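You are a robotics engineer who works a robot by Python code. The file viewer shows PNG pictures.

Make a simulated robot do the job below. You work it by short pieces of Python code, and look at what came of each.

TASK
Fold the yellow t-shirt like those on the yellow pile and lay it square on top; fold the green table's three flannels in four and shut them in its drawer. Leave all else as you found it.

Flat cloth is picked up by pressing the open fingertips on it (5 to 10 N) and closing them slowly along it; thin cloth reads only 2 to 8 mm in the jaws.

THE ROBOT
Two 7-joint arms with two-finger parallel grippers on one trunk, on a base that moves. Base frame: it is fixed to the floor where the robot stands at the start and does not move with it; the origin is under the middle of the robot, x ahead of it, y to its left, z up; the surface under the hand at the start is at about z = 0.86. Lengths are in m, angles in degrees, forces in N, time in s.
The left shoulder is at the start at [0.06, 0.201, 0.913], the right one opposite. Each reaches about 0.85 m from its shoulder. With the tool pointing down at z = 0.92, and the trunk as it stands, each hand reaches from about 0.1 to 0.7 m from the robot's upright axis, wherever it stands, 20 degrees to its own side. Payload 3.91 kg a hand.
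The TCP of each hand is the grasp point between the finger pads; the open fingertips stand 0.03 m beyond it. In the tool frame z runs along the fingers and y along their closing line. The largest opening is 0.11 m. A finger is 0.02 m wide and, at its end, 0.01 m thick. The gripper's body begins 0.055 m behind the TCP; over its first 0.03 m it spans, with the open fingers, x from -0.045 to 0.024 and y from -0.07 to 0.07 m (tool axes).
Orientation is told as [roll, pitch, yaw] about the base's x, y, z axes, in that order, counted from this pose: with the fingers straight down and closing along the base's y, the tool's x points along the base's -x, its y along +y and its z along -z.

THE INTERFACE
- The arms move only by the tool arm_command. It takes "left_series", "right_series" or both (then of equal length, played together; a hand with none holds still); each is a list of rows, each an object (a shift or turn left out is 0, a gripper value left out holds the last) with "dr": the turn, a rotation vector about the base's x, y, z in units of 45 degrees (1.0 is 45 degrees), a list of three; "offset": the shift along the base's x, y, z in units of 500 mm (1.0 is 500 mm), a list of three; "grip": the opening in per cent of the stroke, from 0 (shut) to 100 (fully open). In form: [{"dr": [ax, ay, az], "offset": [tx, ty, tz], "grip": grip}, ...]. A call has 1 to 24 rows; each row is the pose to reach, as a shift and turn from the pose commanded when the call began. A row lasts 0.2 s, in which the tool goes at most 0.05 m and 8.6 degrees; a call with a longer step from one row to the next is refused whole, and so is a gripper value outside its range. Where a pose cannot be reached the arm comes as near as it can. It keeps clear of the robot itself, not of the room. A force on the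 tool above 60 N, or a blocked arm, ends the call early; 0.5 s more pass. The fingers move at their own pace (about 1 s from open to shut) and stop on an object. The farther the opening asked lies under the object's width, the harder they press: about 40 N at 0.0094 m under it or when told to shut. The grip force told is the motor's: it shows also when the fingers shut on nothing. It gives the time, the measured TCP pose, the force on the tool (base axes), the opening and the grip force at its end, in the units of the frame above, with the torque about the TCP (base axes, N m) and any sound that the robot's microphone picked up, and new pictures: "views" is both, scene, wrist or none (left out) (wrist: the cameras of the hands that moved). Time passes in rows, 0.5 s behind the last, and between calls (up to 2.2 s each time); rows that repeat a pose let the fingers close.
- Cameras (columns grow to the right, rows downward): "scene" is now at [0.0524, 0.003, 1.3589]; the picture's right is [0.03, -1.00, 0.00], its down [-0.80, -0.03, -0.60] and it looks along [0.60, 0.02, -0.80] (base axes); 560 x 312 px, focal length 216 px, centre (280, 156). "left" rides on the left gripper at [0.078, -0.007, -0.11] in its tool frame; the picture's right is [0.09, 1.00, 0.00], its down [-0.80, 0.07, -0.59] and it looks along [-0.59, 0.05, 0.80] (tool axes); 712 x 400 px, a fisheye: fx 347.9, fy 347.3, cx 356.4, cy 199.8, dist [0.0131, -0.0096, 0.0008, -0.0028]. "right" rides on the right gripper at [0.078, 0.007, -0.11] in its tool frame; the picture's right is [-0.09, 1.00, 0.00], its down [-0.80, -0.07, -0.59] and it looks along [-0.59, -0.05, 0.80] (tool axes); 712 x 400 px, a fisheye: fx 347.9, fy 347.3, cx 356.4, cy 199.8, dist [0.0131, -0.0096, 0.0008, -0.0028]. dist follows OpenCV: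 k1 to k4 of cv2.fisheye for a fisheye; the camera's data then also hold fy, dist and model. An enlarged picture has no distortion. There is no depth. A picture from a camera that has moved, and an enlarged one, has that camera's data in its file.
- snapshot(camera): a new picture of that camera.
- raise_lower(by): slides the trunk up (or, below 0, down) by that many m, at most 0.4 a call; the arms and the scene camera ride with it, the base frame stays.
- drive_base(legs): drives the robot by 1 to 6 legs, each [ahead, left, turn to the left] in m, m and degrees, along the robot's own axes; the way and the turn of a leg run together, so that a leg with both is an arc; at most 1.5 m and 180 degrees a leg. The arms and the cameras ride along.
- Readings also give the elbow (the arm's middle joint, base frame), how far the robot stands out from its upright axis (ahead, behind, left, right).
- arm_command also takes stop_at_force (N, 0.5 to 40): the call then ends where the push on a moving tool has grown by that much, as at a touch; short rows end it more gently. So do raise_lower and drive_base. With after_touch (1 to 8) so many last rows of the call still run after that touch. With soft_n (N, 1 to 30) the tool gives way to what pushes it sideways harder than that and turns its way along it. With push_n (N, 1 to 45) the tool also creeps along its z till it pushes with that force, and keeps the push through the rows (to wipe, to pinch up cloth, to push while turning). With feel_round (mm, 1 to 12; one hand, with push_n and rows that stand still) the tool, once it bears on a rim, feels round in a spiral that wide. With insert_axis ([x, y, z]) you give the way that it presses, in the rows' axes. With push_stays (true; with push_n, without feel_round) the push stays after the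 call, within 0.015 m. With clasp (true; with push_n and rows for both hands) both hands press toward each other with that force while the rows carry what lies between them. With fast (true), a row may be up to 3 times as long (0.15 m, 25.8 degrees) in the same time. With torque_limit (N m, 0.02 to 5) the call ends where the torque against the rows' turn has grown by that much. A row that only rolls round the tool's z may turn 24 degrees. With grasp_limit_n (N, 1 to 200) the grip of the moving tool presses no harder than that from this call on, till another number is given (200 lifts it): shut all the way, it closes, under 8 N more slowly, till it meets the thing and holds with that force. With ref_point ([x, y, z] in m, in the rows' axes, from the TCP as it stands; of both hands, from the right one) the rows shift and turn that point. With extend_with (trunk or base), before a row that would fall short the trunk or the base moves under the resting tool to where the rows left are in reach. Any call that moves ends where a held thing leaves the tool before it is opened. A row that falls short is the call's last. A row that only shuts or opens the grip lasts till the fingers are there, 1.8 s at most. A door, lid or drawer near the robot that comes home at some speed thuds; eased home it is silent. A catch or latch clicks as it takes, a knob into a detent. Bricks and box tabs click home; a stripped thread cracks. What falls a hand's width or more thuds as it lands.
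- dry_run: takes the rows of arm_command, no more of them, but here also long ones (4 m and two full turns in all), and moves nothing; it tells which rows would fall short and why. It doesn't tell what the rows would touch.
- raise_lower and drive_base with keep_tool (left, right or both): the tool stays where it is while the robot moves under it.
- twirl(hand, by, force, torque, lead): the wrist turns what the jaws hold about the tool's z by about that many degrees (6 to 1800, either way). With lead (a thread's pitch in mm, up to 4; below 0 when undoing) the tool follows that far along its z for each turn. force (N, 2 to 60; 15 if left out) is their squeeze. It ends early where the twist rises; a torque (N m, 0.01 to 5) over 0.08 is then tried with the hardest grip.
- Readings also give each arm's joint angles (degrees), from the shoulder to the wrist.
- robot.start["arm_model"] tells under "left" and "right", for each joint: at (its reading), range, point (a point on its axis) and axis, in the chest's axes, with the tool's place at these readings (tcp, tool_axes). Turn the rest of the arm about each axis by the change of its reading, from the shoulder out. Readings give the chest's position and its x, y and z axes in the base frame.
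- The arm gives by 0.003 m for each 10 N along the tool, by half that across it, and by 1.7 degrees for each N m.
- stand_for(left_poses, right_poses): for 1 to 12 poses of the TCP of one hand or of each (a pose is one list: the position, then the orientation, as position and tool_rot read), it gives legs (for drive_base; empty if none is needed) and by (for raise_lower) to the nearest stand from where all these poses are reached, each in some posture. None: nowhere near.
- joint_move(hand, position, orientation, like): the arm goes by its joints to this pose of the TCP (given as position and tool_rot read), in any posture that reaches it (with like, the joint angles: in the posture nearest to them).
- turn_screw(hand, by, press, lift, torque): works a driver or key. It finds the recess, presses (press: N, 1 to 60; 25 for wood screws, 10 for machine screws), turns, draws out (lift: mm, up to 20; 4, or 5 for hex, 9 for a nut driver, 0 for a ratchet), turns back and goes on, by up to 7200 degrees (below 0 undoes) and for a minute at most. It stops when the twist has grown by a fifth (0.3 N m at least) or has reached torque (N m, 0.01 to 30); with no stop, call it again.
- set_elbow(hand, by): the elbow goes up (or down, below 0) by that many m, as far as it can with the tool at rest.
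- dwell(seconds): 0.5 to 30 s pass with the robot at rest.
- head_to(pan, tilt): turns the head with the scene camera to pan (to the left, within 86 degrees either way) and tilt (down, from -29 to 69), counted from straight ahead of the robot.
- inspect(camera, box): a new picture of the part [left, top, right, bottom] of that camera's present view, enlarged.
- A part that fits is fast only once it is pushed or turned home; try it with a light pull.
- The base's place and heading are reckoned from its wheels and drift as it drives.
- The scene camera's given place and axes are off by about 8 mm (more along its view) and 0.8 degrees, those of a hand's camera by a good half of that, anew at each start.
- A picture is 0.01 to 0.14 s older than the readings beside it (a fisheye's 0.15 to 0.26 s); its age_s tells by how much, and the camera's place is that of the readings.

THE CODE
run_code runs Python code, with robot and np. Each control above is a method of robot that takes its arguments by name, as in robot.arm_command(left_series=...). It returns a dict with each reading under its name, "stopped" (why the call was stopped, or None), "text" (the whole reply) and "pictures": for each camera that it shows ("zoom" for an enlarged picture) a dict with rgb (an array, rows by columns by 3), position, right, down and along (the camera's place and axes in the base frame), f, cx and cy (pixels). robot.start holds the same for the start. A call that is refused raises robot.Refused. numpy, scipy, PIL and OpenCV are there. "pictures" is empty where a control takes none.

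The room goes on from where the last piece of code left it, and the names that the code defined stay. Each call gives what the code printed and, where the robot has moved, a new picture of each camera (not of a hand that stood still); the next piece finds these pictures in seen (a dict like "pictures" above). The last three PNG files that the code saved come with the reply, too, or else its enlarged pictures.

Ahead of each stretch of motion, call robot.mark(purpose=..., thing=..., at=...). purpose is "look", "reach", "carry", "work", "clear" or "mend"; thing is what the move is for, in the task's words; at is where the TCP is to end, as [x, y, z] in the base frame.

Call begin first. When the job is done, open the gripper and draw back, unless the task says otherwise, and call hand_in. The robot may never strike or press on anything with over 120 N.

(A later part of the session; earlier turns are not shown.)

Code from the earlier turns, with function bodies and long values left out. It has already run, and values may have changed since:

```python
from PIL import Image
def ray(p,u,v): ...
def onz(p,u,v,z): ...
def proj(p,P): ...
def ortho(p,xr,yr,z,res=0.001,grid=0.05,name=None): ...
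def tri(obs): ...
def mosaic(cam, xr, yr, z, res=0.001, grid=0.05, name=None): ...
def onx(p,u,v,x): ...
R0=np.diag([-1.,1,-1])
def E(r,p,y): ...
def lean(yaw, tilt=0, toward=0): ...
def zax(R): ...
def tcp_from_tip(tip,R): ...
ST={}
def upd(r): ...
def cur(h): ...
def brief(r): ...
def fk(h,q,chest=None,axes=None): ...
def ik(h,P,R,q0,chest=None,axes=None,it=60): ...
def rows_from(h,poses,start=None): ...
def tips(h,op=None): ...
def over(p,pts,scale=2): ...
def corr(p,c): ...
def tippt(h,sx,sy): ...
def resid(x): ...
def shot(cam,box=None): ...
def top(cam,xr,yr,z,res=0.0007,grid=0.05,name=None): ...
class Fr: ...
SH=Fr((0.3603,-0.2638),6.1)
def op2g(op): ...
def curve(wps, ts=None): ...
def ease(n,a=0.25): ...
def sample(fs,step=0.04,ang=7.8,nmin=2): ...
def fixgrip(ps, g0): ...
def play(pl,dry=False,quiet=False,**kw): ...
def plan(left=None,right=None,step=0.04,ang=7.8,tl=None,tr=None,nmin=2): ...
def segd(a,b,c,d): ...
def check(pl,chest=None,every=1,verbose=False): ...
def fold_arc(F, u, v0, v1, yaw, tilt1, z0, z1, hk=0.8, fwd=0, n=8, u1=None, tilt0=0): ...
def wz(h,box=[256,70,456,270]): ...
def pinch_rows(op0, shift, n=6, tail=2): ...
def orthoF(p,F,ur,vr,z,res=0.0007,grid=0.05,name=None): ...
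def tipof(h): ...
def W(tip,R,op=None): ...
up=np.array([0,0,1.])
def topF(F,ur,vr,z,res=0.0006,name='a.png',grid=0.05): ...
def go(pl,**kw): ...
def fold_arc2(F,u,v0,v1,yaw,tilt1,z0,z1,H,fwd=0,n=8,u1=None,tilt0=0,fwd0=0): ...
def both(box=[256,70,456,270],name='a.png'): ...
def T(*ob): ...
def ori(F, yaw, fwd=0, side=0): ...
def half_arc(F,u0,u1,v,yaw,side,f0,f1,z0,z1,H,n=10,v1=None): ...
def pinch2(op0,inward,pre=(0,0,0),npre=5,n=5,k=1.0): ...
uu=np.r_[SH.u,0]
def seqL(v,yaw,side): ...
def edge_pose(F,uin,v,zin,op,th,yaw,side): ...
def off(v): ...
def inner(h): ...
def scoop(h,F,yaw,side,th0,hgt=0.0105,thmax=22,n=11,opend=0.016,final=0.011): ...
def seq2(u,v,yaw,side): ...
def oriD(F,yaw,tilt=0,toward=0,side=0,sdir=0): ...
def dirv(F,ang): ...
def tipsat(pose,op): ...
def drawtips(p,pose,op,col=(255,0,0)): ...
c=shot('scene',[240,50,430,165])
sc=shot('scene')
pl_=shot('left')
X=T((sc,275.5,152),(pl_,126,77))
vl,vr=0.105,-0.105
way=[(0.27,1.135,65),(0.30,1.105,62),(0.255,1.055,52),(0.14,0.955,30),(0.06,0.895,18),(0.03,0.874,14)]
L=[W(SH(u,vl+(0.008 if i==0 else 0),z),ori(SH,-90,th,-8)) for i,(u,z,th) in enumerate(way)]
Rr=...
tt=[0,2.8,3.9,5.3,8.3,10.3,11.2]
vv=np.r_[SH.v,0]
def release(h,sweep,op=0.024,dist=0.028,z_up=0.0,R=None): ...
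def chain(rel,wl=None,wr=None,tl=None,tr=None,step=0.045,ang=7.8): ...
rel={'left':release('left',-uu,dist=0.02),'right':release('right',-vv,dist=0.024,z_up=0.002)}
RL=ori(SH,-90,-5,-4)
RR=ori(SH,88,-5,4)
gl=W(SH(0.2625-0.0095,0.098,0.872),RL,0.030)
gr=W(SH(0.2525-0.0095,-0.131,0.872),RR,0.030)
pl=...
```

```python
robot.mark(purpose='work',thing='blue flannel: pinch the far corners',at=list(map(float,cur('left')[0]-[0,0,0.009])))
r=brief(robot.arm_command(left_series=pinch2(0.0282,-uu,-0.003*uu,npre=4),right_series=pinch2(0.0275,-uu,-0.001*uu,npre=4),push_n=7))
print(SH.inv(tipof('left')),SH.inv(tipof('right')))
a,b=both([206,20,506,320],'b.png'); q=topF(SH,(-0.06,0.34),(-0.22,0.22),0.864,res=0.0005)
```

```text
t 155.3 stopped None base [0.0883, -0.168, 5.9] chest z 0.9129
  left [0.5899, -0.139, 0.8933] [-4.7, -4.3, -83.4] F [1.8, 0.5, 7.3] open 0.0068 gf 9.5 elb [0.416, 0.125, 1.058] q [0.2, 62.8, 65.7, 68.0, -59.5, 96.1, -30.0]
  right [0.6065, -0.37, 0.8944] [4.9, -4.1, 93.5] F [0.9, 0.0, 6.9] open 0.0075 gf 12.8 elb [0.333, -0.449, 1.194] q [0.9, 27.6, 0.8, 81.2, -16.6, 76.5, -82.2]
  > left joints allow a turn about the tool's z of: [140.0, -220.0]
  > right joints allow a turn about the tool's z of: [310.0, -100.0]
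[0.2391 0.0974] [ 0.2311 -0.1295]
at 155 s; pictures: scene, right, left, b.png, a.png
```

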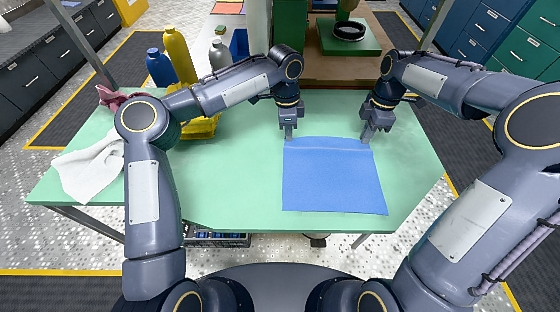

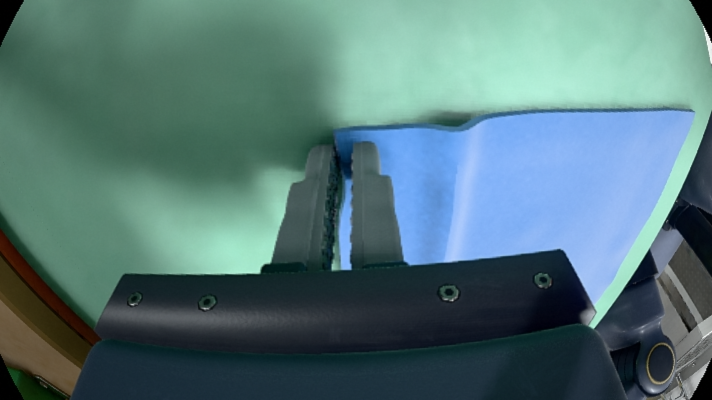

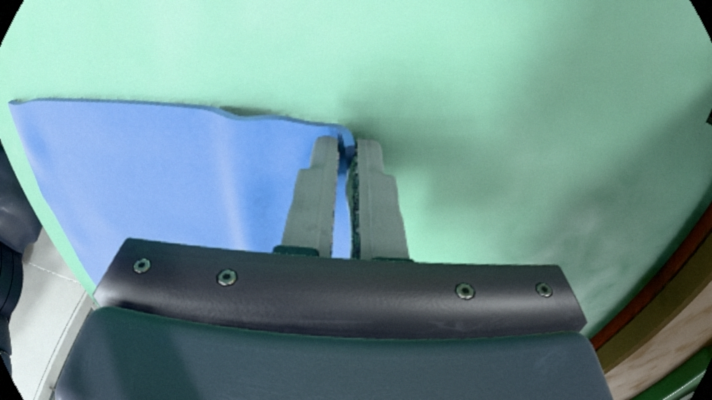

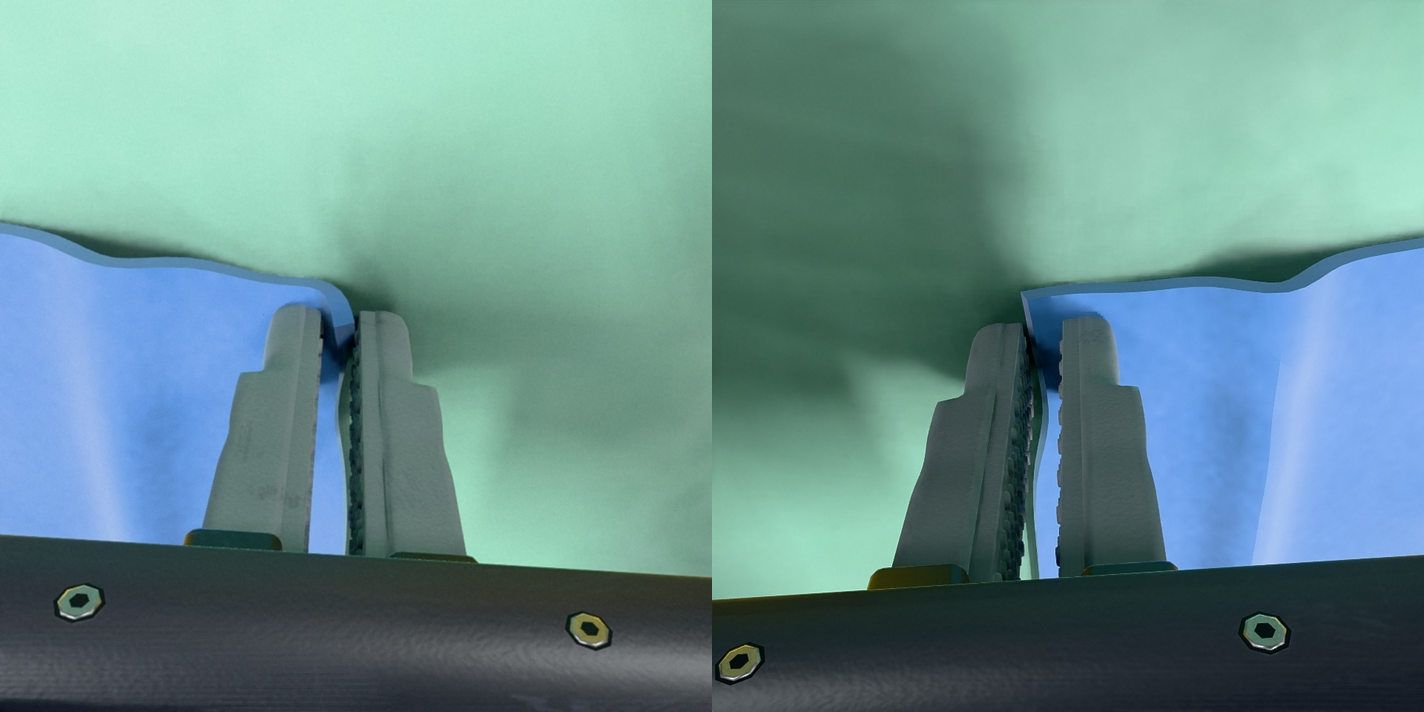

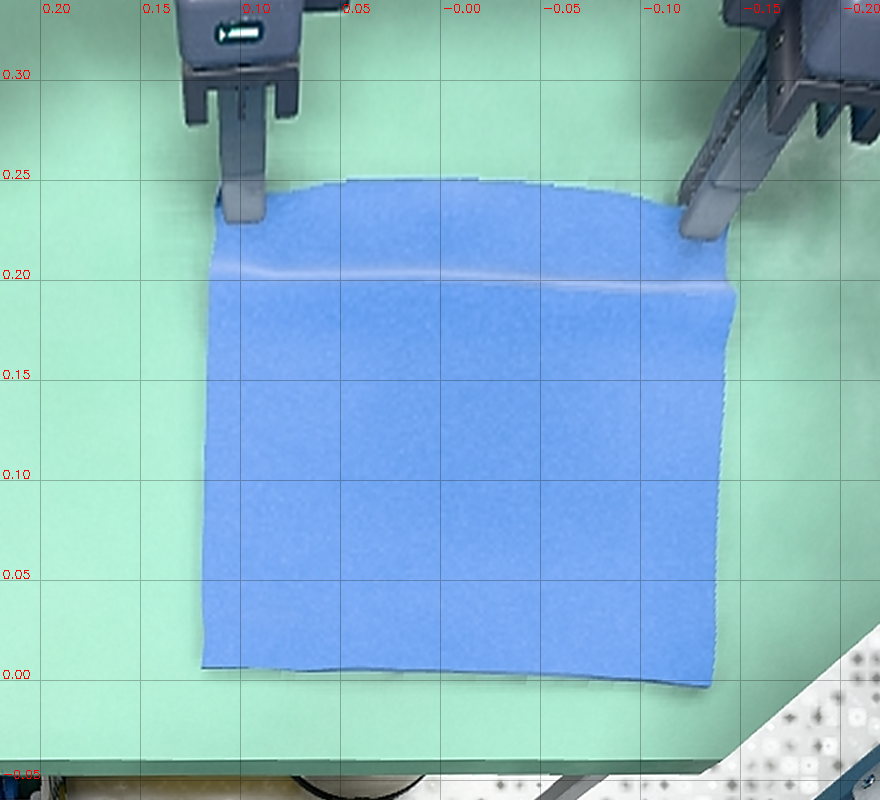

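```python
a,b=both([296,105,396,205],'b.png')
```

```text
at 155 s; pictures: b.png
```

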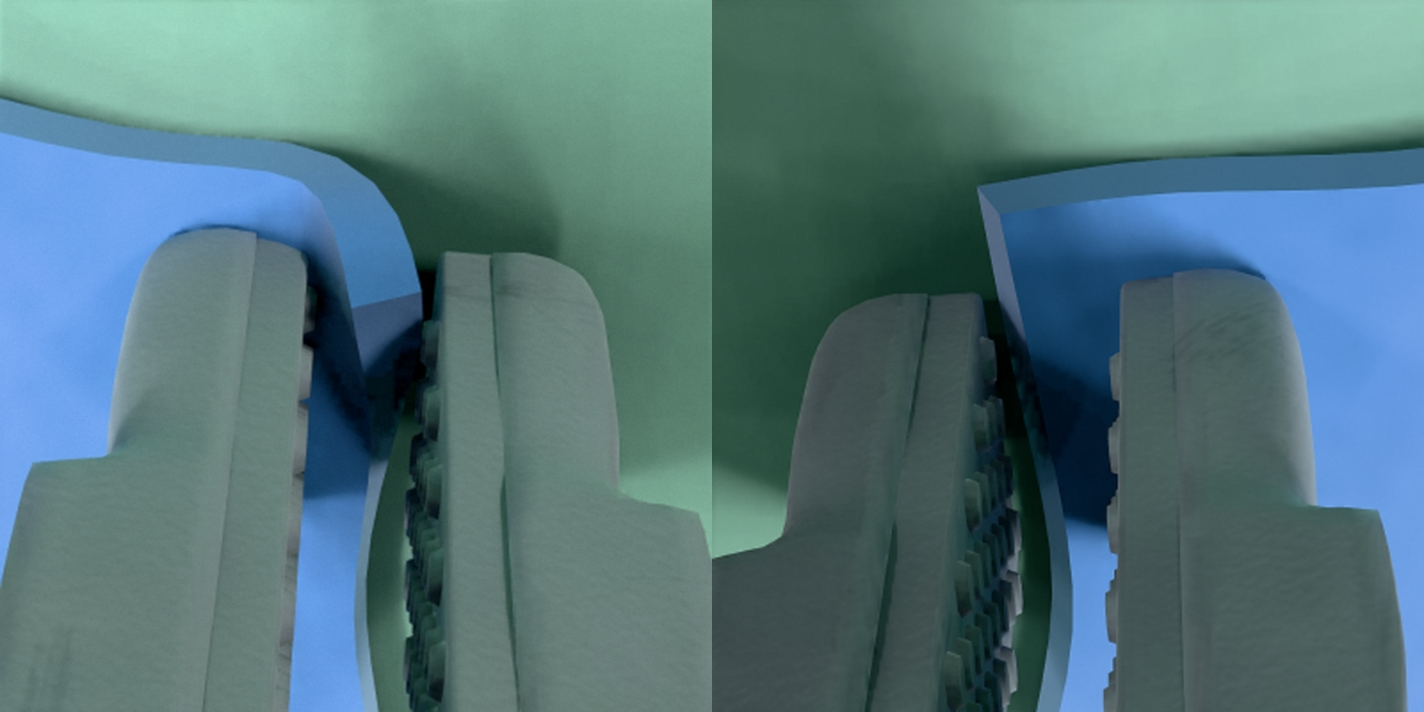

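```python
robot.mark(purpose='mend',thing='blue flannel: grip the far corners anew',at=list(map(float,SH(0.243,0.0974,0.893))))
RL=ori(SH,-90,-2,-3);RR=ori(SH,88,-2,3)
pl={'left':[W(SH(0.240,0.0974,0.867),RL,0.02),W(SH(0.242,0.0974,0.871),RL,0.044),W(SH(0.243,0.0974,0.871),RL),W(SH(0.243,0.0974,0.871),RL)],
    'right':[W(SH(0.232,-0.1295,0.868),RR,0.02),W(SH(0.234,-0.1295,0.871),RR,0.044),W(SH(0.235,-0.1295,0.871),RR),W(SH(0.235,-0.1295,0.871),RR)]}
r=go(pl)
a,b=both([206,20,506,320],'b.png')
```

```text
dry: every row is in reach
t 156.3 stopped None base [0.0883, -0.168, 5.9] chest z 0.9128
  left [0.5918, -0.14, 0.8985] [-2.2, -2.7, -84.1] F [-0.5, 0.4, 0.3] open 0.0439 gf 0.0 elb [0.413, 0.12, 1.065] q [-1.0, 61.8, 64.9, 68.4, -61.0, 96.0, -29.9]
  right [0.6084, -0.3697, 0.8985] [2.4, -3.0, 94.2] F [-0.2, -0.1, 0.5] open 0.0442 gf 0.0 elb [0.326, -0.449, 1.198] q [0.1, 26.3, 0.8, 82.5, -18.0, 74.5, -81.7]
  > left joints allow a turn about the tool's z of: [140.0, -220.0]
  > right joints allow a turn about the tool's z of: [310.0, -100.0]
at 156 s; pictures: scene, right, left, b.png
```

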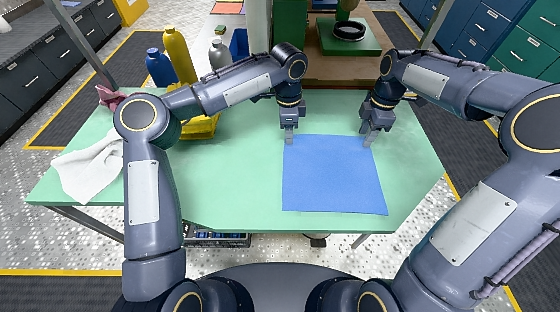

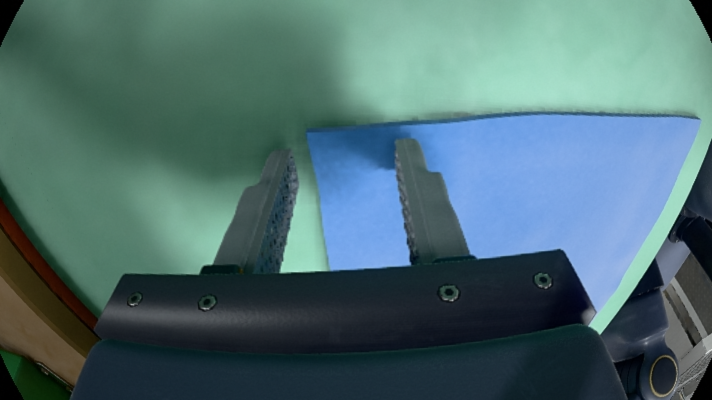

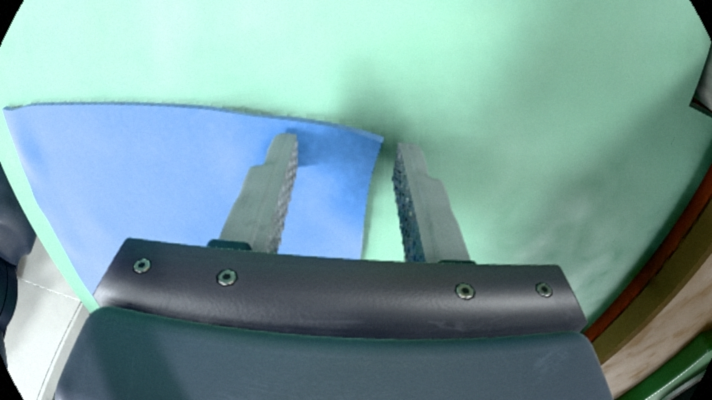

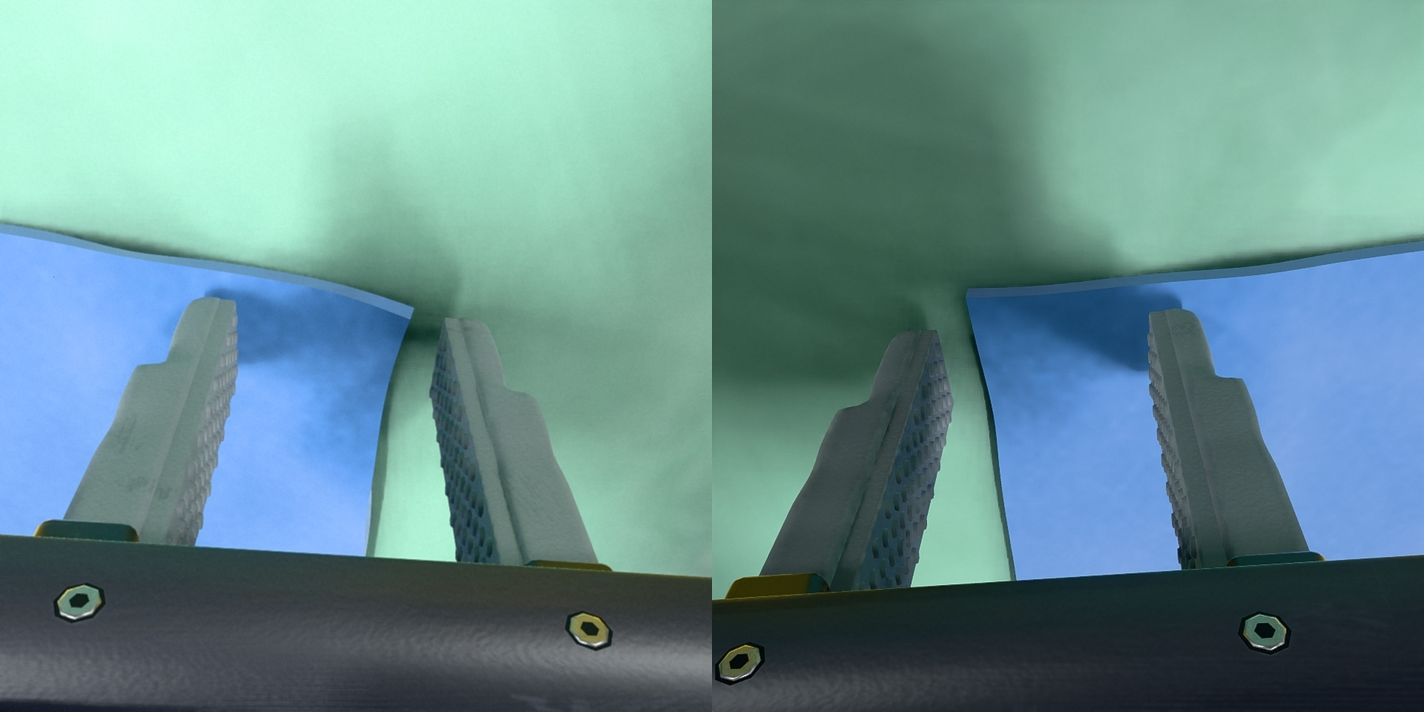

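```python
robot.mark(purpose='work',thing='blue flannel: pinch the far corners',at=list(map(float,cur('left')[0]-[0,0,0.006])))
r=brief(robot.arm_command(left_series=pinch2(0.044,-uu,-0.002*uu-0.004*vv,npre=4,n=7),right_series=pinch2(0.044,-uu,-0.002*uu+0.002*vv,npre=4,n=7),push_n=8))
print(SH.inv(tipof('left')),SH.inv(tipof('right')))
a,b=both([256,70,456,270],'b.png'); q=topF(SH,(-0.06,0.34),(-0.22,0.22),0.864,res=0.0005)
```

```text
t 159.6 stopped None base [0.0884, -0.168, 5.9] chest z 0.9129
  left [0.5715, -0.1468, 0.8929] [-2.3, -2.9, -83.7] F [1.9, 1.1, 8.2] open 0.0044 gf 39.4 elb [0.409, 0.126, 1.069] q [-0.1, 60.6, 64.9, 73.7, -59.6, 93.8, -26.1]
  right [0.588, -0.3692, 0.8936] [2.4, -2.9, 94.1] F [1.8, 0.0, 7.3] open 0.0061 gf 11.8 elb [0.311, -0.453, 1.204] q [0.0, 23.5, 0.8, 87.8, -18.2, 72.1, -80.7]
  > left joints allow a turn about the tool's z of: [150.0, -270.0]
  > right joints allow a turn about the tool's z of: [310.0, -100.0]
[0.2212 0.0924] [ 0.214  -0.1274]
at 160 s; pictures: scene, right, left, b.png, a.png
```

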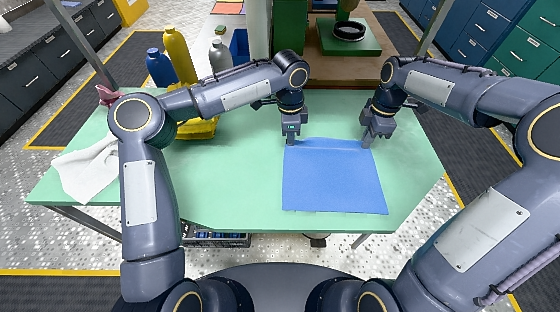

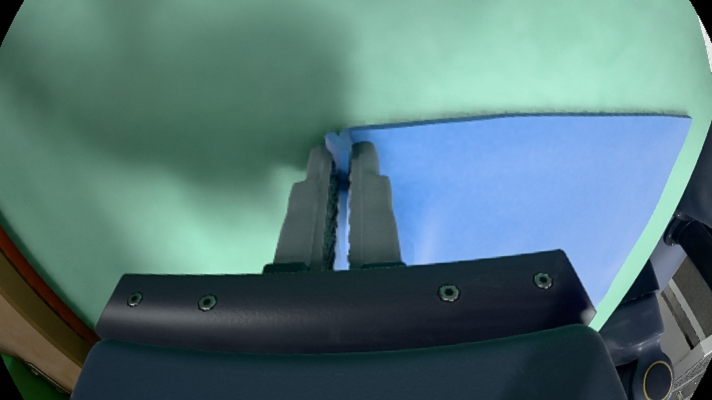

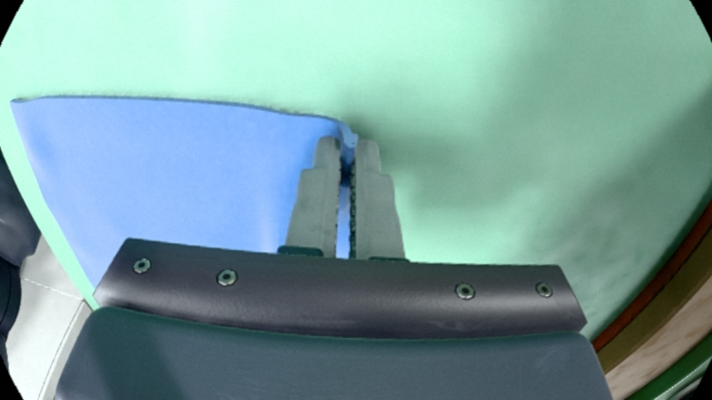

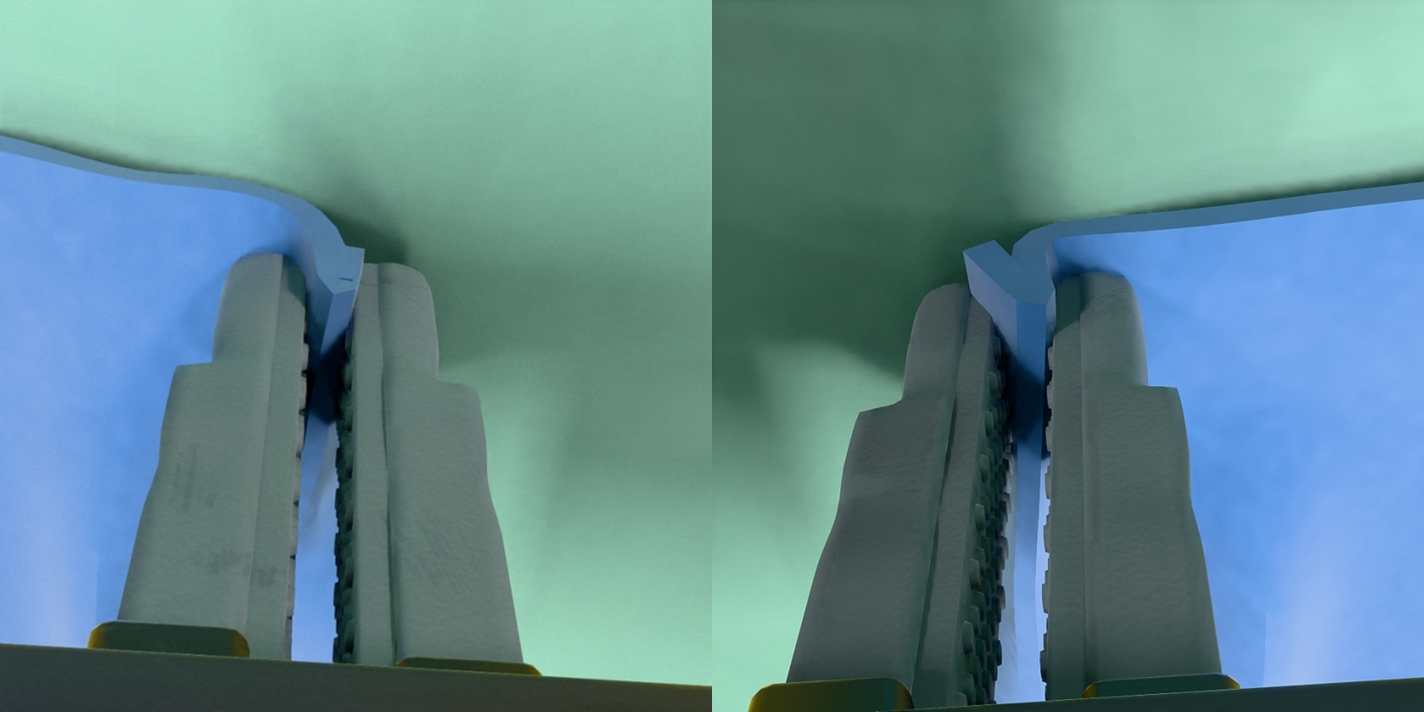

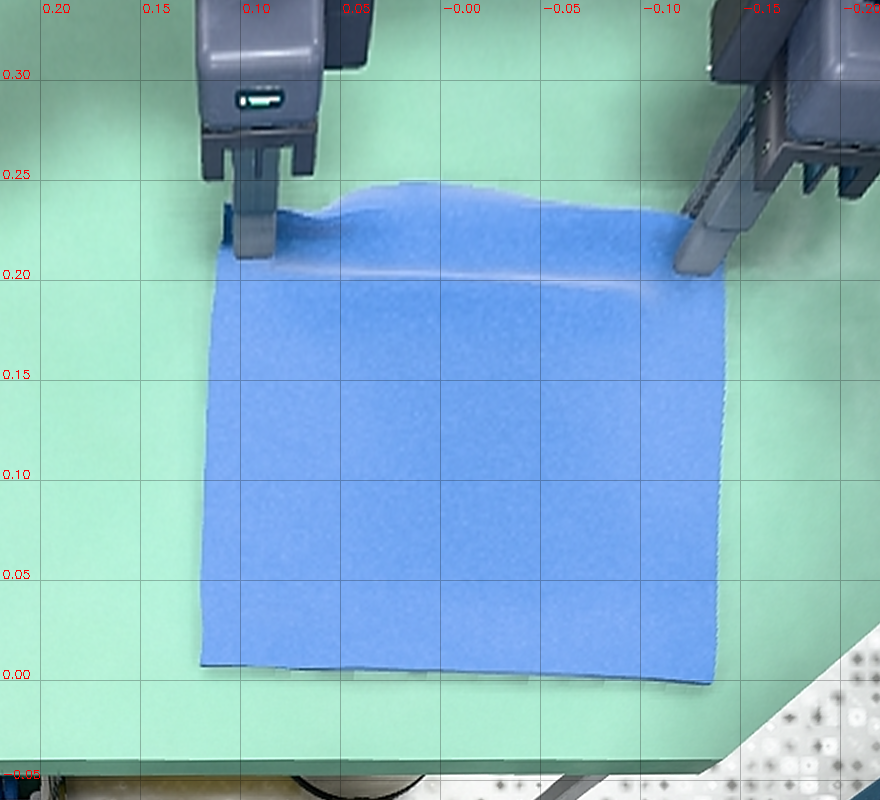

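```python
aL=half_arc(SH,0.2212,0.046,0.0924,-90,-4,-2,18,0.864,0.876,0.062,v1=0.099); aR=half_arc(SH,0.214,0.038,-0.1274,88,4,-2,18,0.864,0.876,0.062,v1=-0.120)
t10=np.arange(11)
pl=plan(left=aL,right=aR,tl=t10,tr=t10,step=0.024)
check(pl)
robot.mark(purpose='work',thing='blue flannel: first fold',at=list(map(float,aL[-1][0])))
r=go(pl)
a,b=both([156,0,556,400],'b.png')
Image.fromarray(np.hstack([orthoF(shot(h),SH,(-0.05,0.2),vr_,0.864,res=0.0004) for h,vr_ in(('left',(-0.05,0.17)),('right',(-0.19,0.03)))])).save('a.png')
```

```text
n 14 L err/top/ext [0.0001 1.1641 0.5192] R [0.0002 1.1642 0.4677] arm gap 0.23096123936426857
dry: every row is in reach
t 162.9 stopped None base [0.0883, -0.168, 5.9] chest z 0.9131
  left [0.386, -0.1593, 0.9012] [18.0, -3.7, -85.3] F [-0.1, 0.1, -0.2] open 0.0041 gf 40.1 elb [0.321, 0.154, 1.161] q [0.6, 38.5, 74.2, 119.1, -61.1, 76.6, 9.6]
  right [0.4007, -0.3817, 0.9008] [-17.7, -4.5, 95.4] F [0.0, 0.0, 0.4] open 0.0041 gf 40.0 elb [0.061, -0.485, 1.21] q [-1.4, -20.4, 0.8, 134.0, -20.2, 50.3, -78.7]
  > left joints allow a turn about the tool's z of: [190.0, -180.0]
  > right joints allow a turn about the tool's z of: [270.0, -150.0]
at 163 s; pictures: scene, right, left, b.png, a.png
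```

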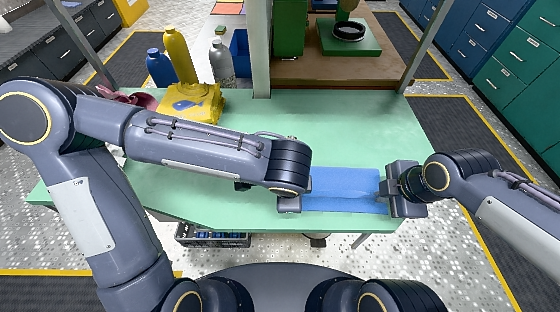

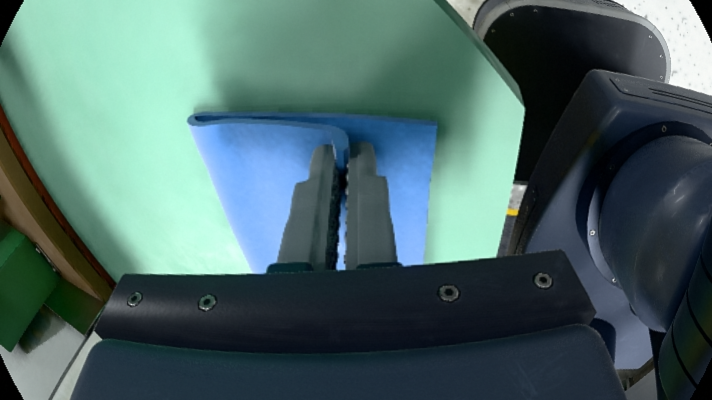

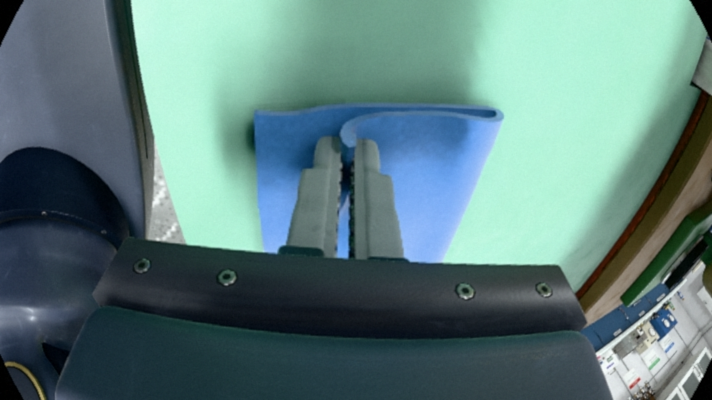

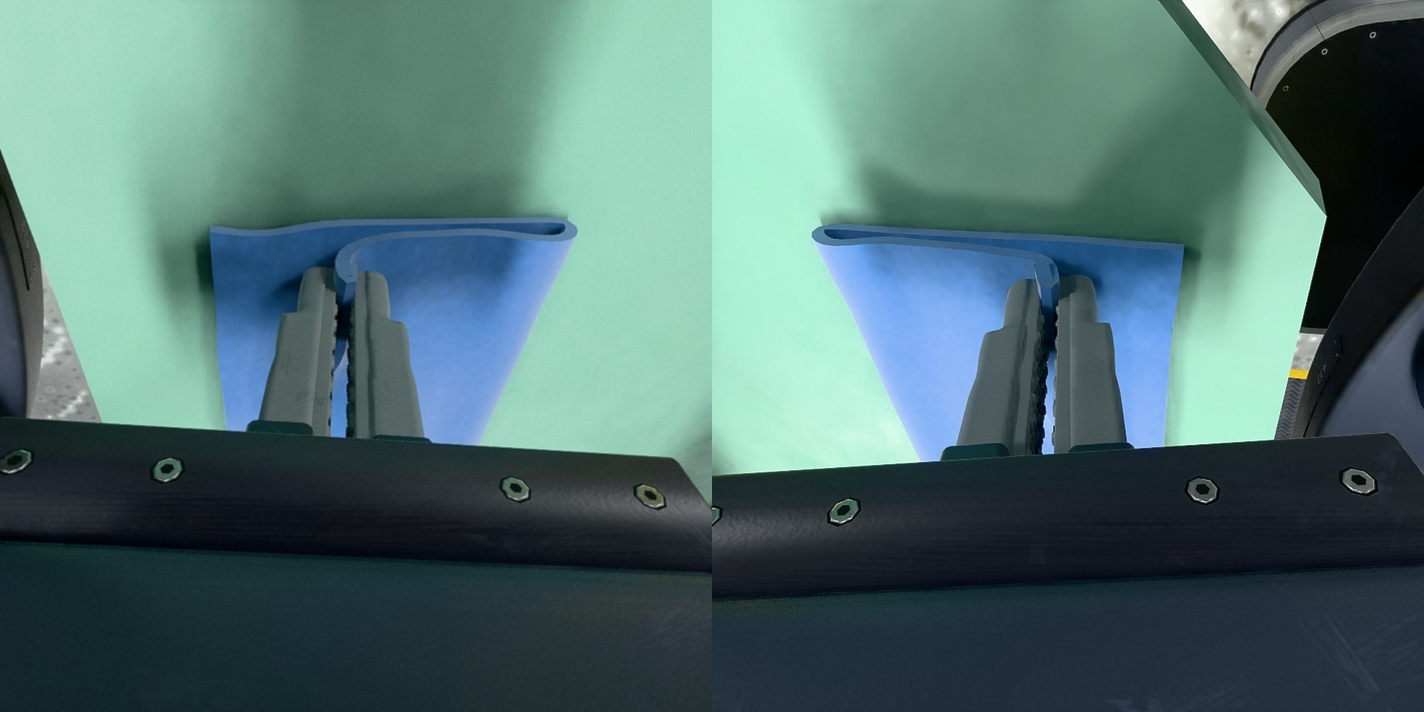

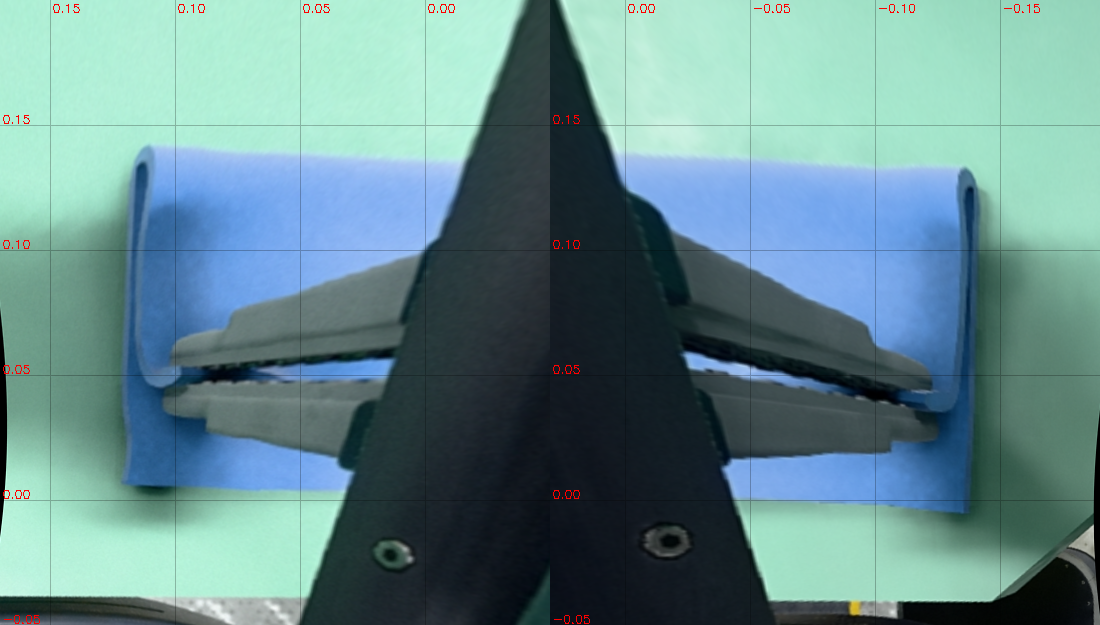

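```python
def release2(h,pre,sweep,op=0.024,dist=0.028,z_up=0.0):
    t=tipof(h); R=cur(h)[1]; s=np.array(sweep,float); t2=t+pre
    return [W(t+pre*0.5,R),W(t2,R),W(t2+up*z_up,R,op),W(t2+up*z_up,R),W(t2+up*z_up+s*dist*0.2,R),W(t2+up*z_up+s*dist*0.6,R),W(t2+up*(z_up+0.004)+s*dist*0.9,R),W(t2+up*(z_up+0.02)+s*dist,R)]
rel={'left':release2('left',-0.009*uu,-uu,dist=0.024,z_up=0.002),'right':release2('right',-0.010*uu,-uu,dist=0.024,z_up=0.002)}
pl=chain(rel,[W(SH(0.03,0.14,0.935),ori(SH,-85,10,-4)),W(SH(0.10,0.40,0.98),ori(SH,-60,0,0))],[W(SH(0.02,-0.115,0.93),ori(SH,75,10,3),0.024),W(SH(0.07,-0.08,0.96),ori(SH,40,0,0),0.046)],tl=[0,0.25,1],tr=[0,0.3,1])
check(pl)
robot.mark(purpose='clear',thing='blue flannel',at=list(map(float,pl['right'][-1][0])))
r=go(pl)
q=topF(SH,(-0.06,0.24),(-0.22,0.22),0.866,res=0.0005)
```

```text
n 20 L err/top/ext [0.0001 1.215  0.4352] R [0.0001 1.195  0.3934] arm gap 0.23268582611321653
dry: every row is in reach
t 167.9 stopped None base [0.0883, -0.168, 5.9] chest z 0.9138
  left [0.4169, 0.145, 1.01] [0.1, 0.1, -54.0] F [-0.2, 0.6, 0.1] open 0.0241 gf 0.0 elb [0.136, 0.271, 1.159] q [73.5, 23.9, 104.3, 96.4, -40.4, 100.4, -29.6]
  right [0.4385, -0.3359, 0.9899] [-0.4, 0.4, 45.9] F [0.0, -0.2, 0.4] open 0.0432 gf 0.1 elb [0.162, -0.4769, 1.232] q [4.3, -2.7, 22.5, 105.9, -18.6, 83.5, -18.4]
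  > left joints allow a turn about the tool's z of: [150.0, -220.0]
  > right joints allow a turn about the tool's z of: [190.0, -150.0]
at 168 s; pictures: scene, right, left, a.png
```

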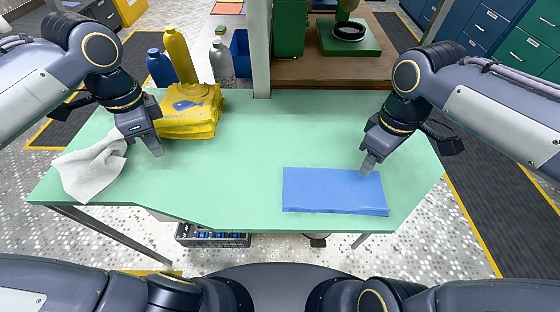

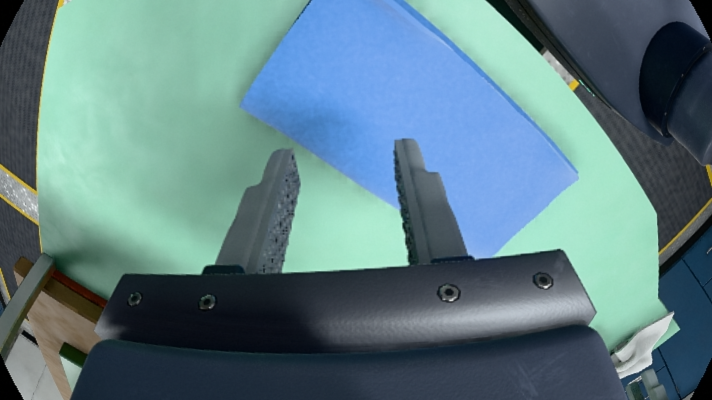

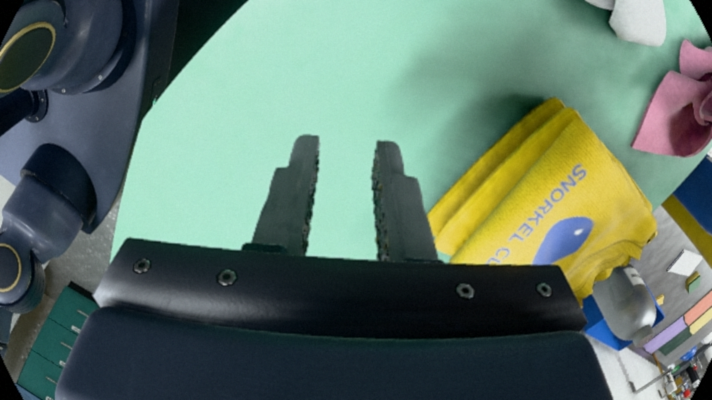

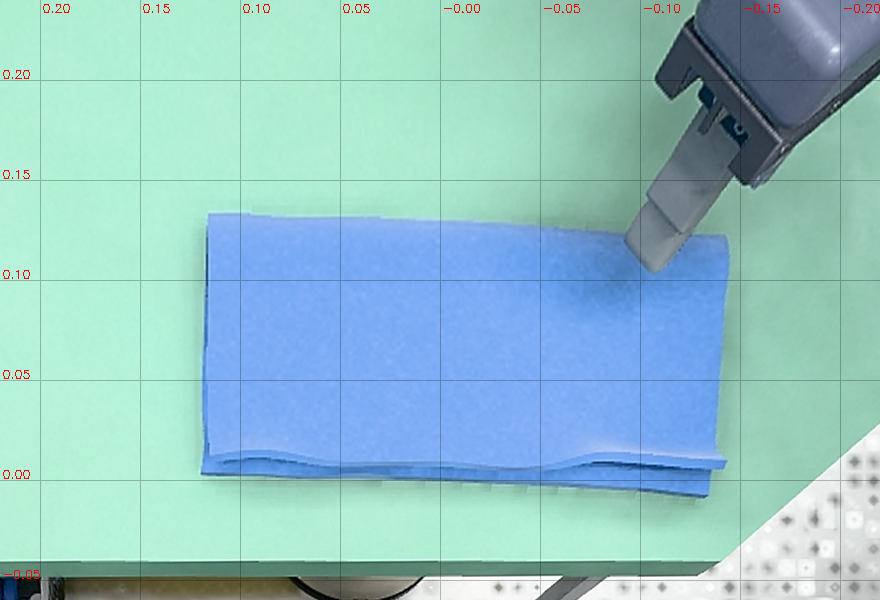

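```python
def inner(h,F=None):
    d=uu if F is None else np.r_[F.u,0]
    p,R=cur(h); T_=R.as_matrix()@R0; y=T_[:,1]*np.sign(T_[:,1]@d); return p+0.03*T_[:,2]+y*ST[h+'_opening']/2, p+0.03*T_[:,2]-y*ST[h+'_opening']/2
def scoop(h,F,yaw,side,th0,hgt=0.0105,thmax=22,n=11,opend=0.016,final=0.011,k=1.0):
    pin=inner(h,F)[0]; uv=F.inv(pin); op0=ST[h+'_opening']
    ops=np.linspace(op0,opend,n)[1:]; ps=[]; prev=op0
    base=edge_pose(F,uv[0],uv[1],pin[2],op0,th0,yaw,side)
    for o in list(ops)+[0,0,0]:
        e=max((o+prev)/2,final) if o>0 else max(prev*0.8,final)
        th=min(thmax,max(th0,np.degrees(np.arcsin(min(1,hgt/(e+0.005))))))
        p,R,_=edge_pose(F,uv[0]-(1-k)*(op0-e)/2,uv[1],pin[2],e,th,yaw,side); ps.append((p,R,op2g(o))); prev=o
    return rows_from(h,ps,(base[0],base[1]))
F2=Fr(SH(0.064,0.118,0),SH.yaw-2-90)
g=edge_pose(F2,0.040,0,0.876,0.044,6,90,0)
pl=plan(right=[(g[0]+[0,-0.015,0.035],g[1],g[2]),g],tr=[0,0.8,1])
check(pl)
robot.mark(purpose='reach',thing='blue flannel: left end',at=list(map(float,g[0])))
r=go(pl,quiet=True)
r=brief(robot.arm_command(right_series=[{'offset':off(-0.004*up)}]*5,push_n=8))
print([(F2.inv(x),x[2]) for x in inner('right',F2)])
b=shot('right',[206,20,506,320])
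```

```text
n 9 L err/top/ext [0.0001 1.215  0.4343] R [0.0002 1.1947 0.3966] arm gap 0.27811552761109987
dry: every row is in reach
t 171.4 stopped None base [0.0883, -0.168, 5.9] chest z 0.9139
  left [0.4172, 0.1451, 1.0099] [0.0, 0.1, -54.0] F [-0.6, 0.5, -0.1] open 0.0241 gf 0.0 elb [0.137, 0.271, 1.16] q [73.4, 23.8, 104.2, 96.4, -40.4, 100.4, -29.6]
  right [0.4125, -0.1551, 0.8952] [-5.9, -0.2, 4.6] F [-0.7, -0.2, 8.3] open 0.0428 gf 0.1 elb [0.307, -0.405, 1.218] q [-20.1, 25.3, 29.1, 108.4, -30.2, 72.8, 65.6]
  > right joints allow a turn about the tool's z of: [120.0, -270.0]
[(array([0.0398, 0.0003]), np.float64(0.8675588441741382)), (array([-0.0027, -0.0001]), np.float64(0.8631593504030288))]
at 171 s; pictures: scene, right, 272_zoom.png
```

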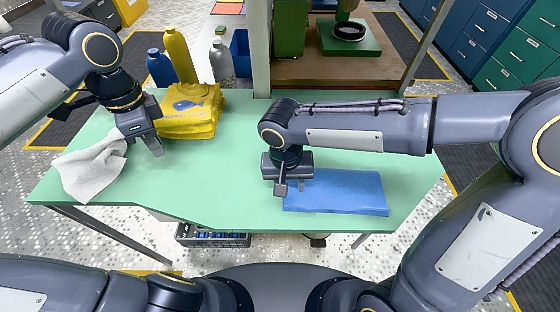

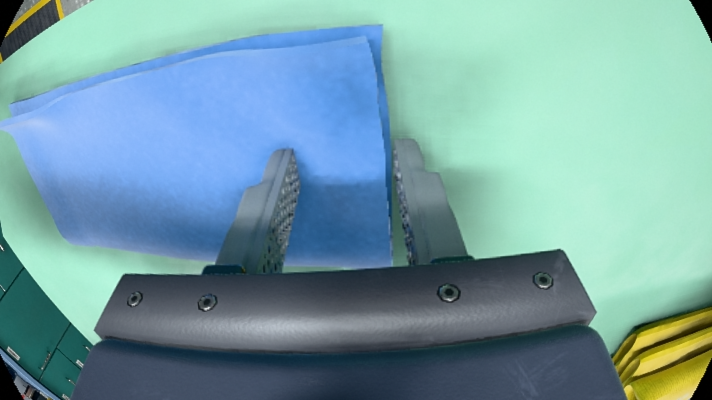

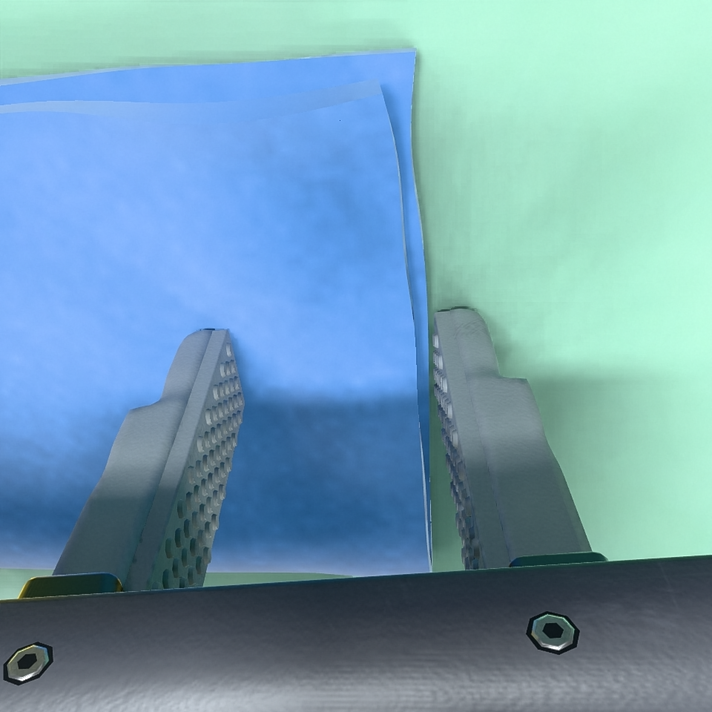

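```python
robot.mark(purpose='work',thing='blue flannel: pinch both layers',at=list(map(float,F2(0.037,0,0.896))))
r=brief(robot.arm_command(right_series=scoop('right',F2,90,0,6,hgt=0.0062,thmax=17,n=8),push_n=8))
print([(F2.inv(x),x[2]) for x in inner('right',F2)])
b=shot('right',[206,0,506,300])
```

```text
t 173.6 stopped None base [0.0883, -0.168, 5.9] chest z 0.9138
  left [0.417, 0.1454, 1.0101] [0.0, 0.1, -54.0] F [-0.5, 0.2, -0.1] open 0.0241 gf 0.0 elb [0.136, 0.271, 1.16] q [73.5, 23.8, 104.3, 96.3, -40.4, 100.4, -29.6]
  right [0.4131, -0.1651, 0.8939] [-17.0, -0.1, 4.5] F [-0.2, 1.3, 6.6] open 0.0088 gf 40.6 elb [0.319, -0.379, 1.215] q [-25.2, 29.6, 26.5, 105.8, -34.3, 82.2, 69.5]
  > right joints allow a turn about the tool's z of: [110.0, -270.0]
[(array([0.0385, 0.    ]), np.float64(0.8664973345585881)), (array([ 0.0301, -0.    ]), np.float64(0.8639244674757337))]
at 174 s; pictures: scene, right, 275_zoom.png
```

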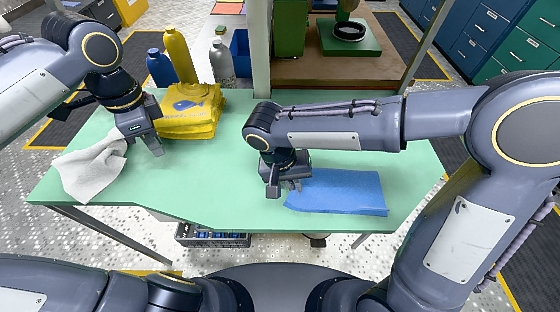

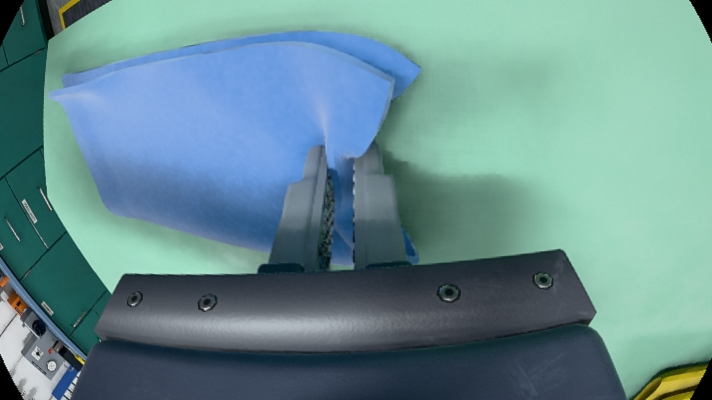

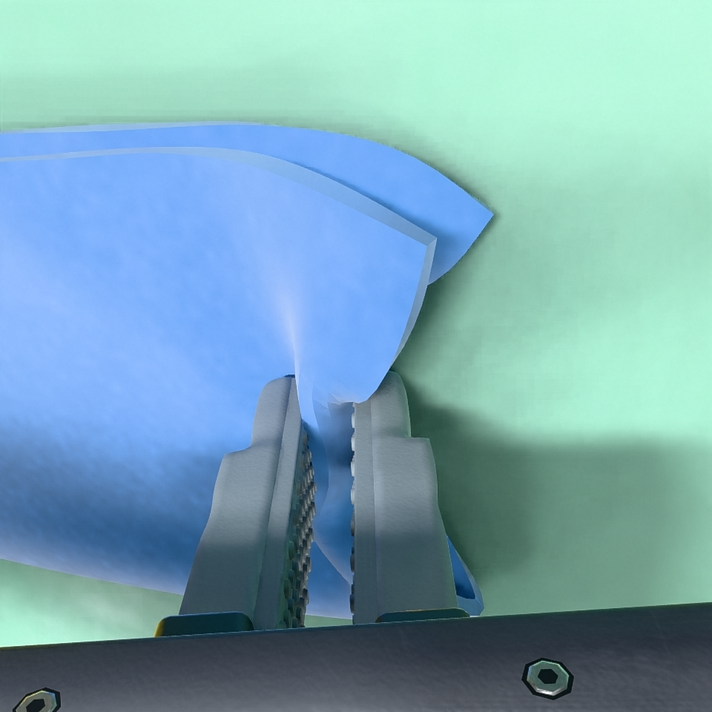

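```python
aR=half_arc(F2,0.034,0.226,0,90,0,17,-28,0.866,0.884,0.068)
pl=plan(right=aR,tr=t10,step=0.022)
check(pl)
robot.mark(purpose='work',thing='blue flannel: second fold',at=list(map(float,aR[-1][0])))
r=go(pl)
b=shot('right',[156,0,556,400]); Image.fromarray(b['rgb']).save('b.png')
q=topF(SH,(-0.06,0.2),(-0.22,0.08),0.866,res=0.0004)
```

```text
n 17 L err/top/ext [0.0001 1.2151 0.4347] R [0.0001 1.1764 0.3935] arm gap 0.2550884568924045
dry: every row is in reach
t 177.3 stopped None base [0.0883, -0.168, 5.9] chest z 0.9138
  left [0.4172, 0.1446, 1.0102] [0.1, 0.1, -54.0] F [-0.3, 0.1, 0.1] open 0.0241 gf 0.1 elb [0.137, 0.271, 1.16] q [73.4, 23.8, 104.2, 96.3, -40.4, 100.4, -29.6]
  right [0.429, -0.3812, 0.9083] [28.2, 0.0, 3.9] F [-0.6, 0.6, 2.4] open 0.0071 gf 37.0 elb [0.157, -0.474, 1.233] q [13.0, -3.6, -3.4, 116.8, 8.6, 68.2, -17.6]
  > right joints allow a turn about the tool's z of: [190.0, -150.0]
at 177 s; pictures: scene, right, b.png, a.png
```

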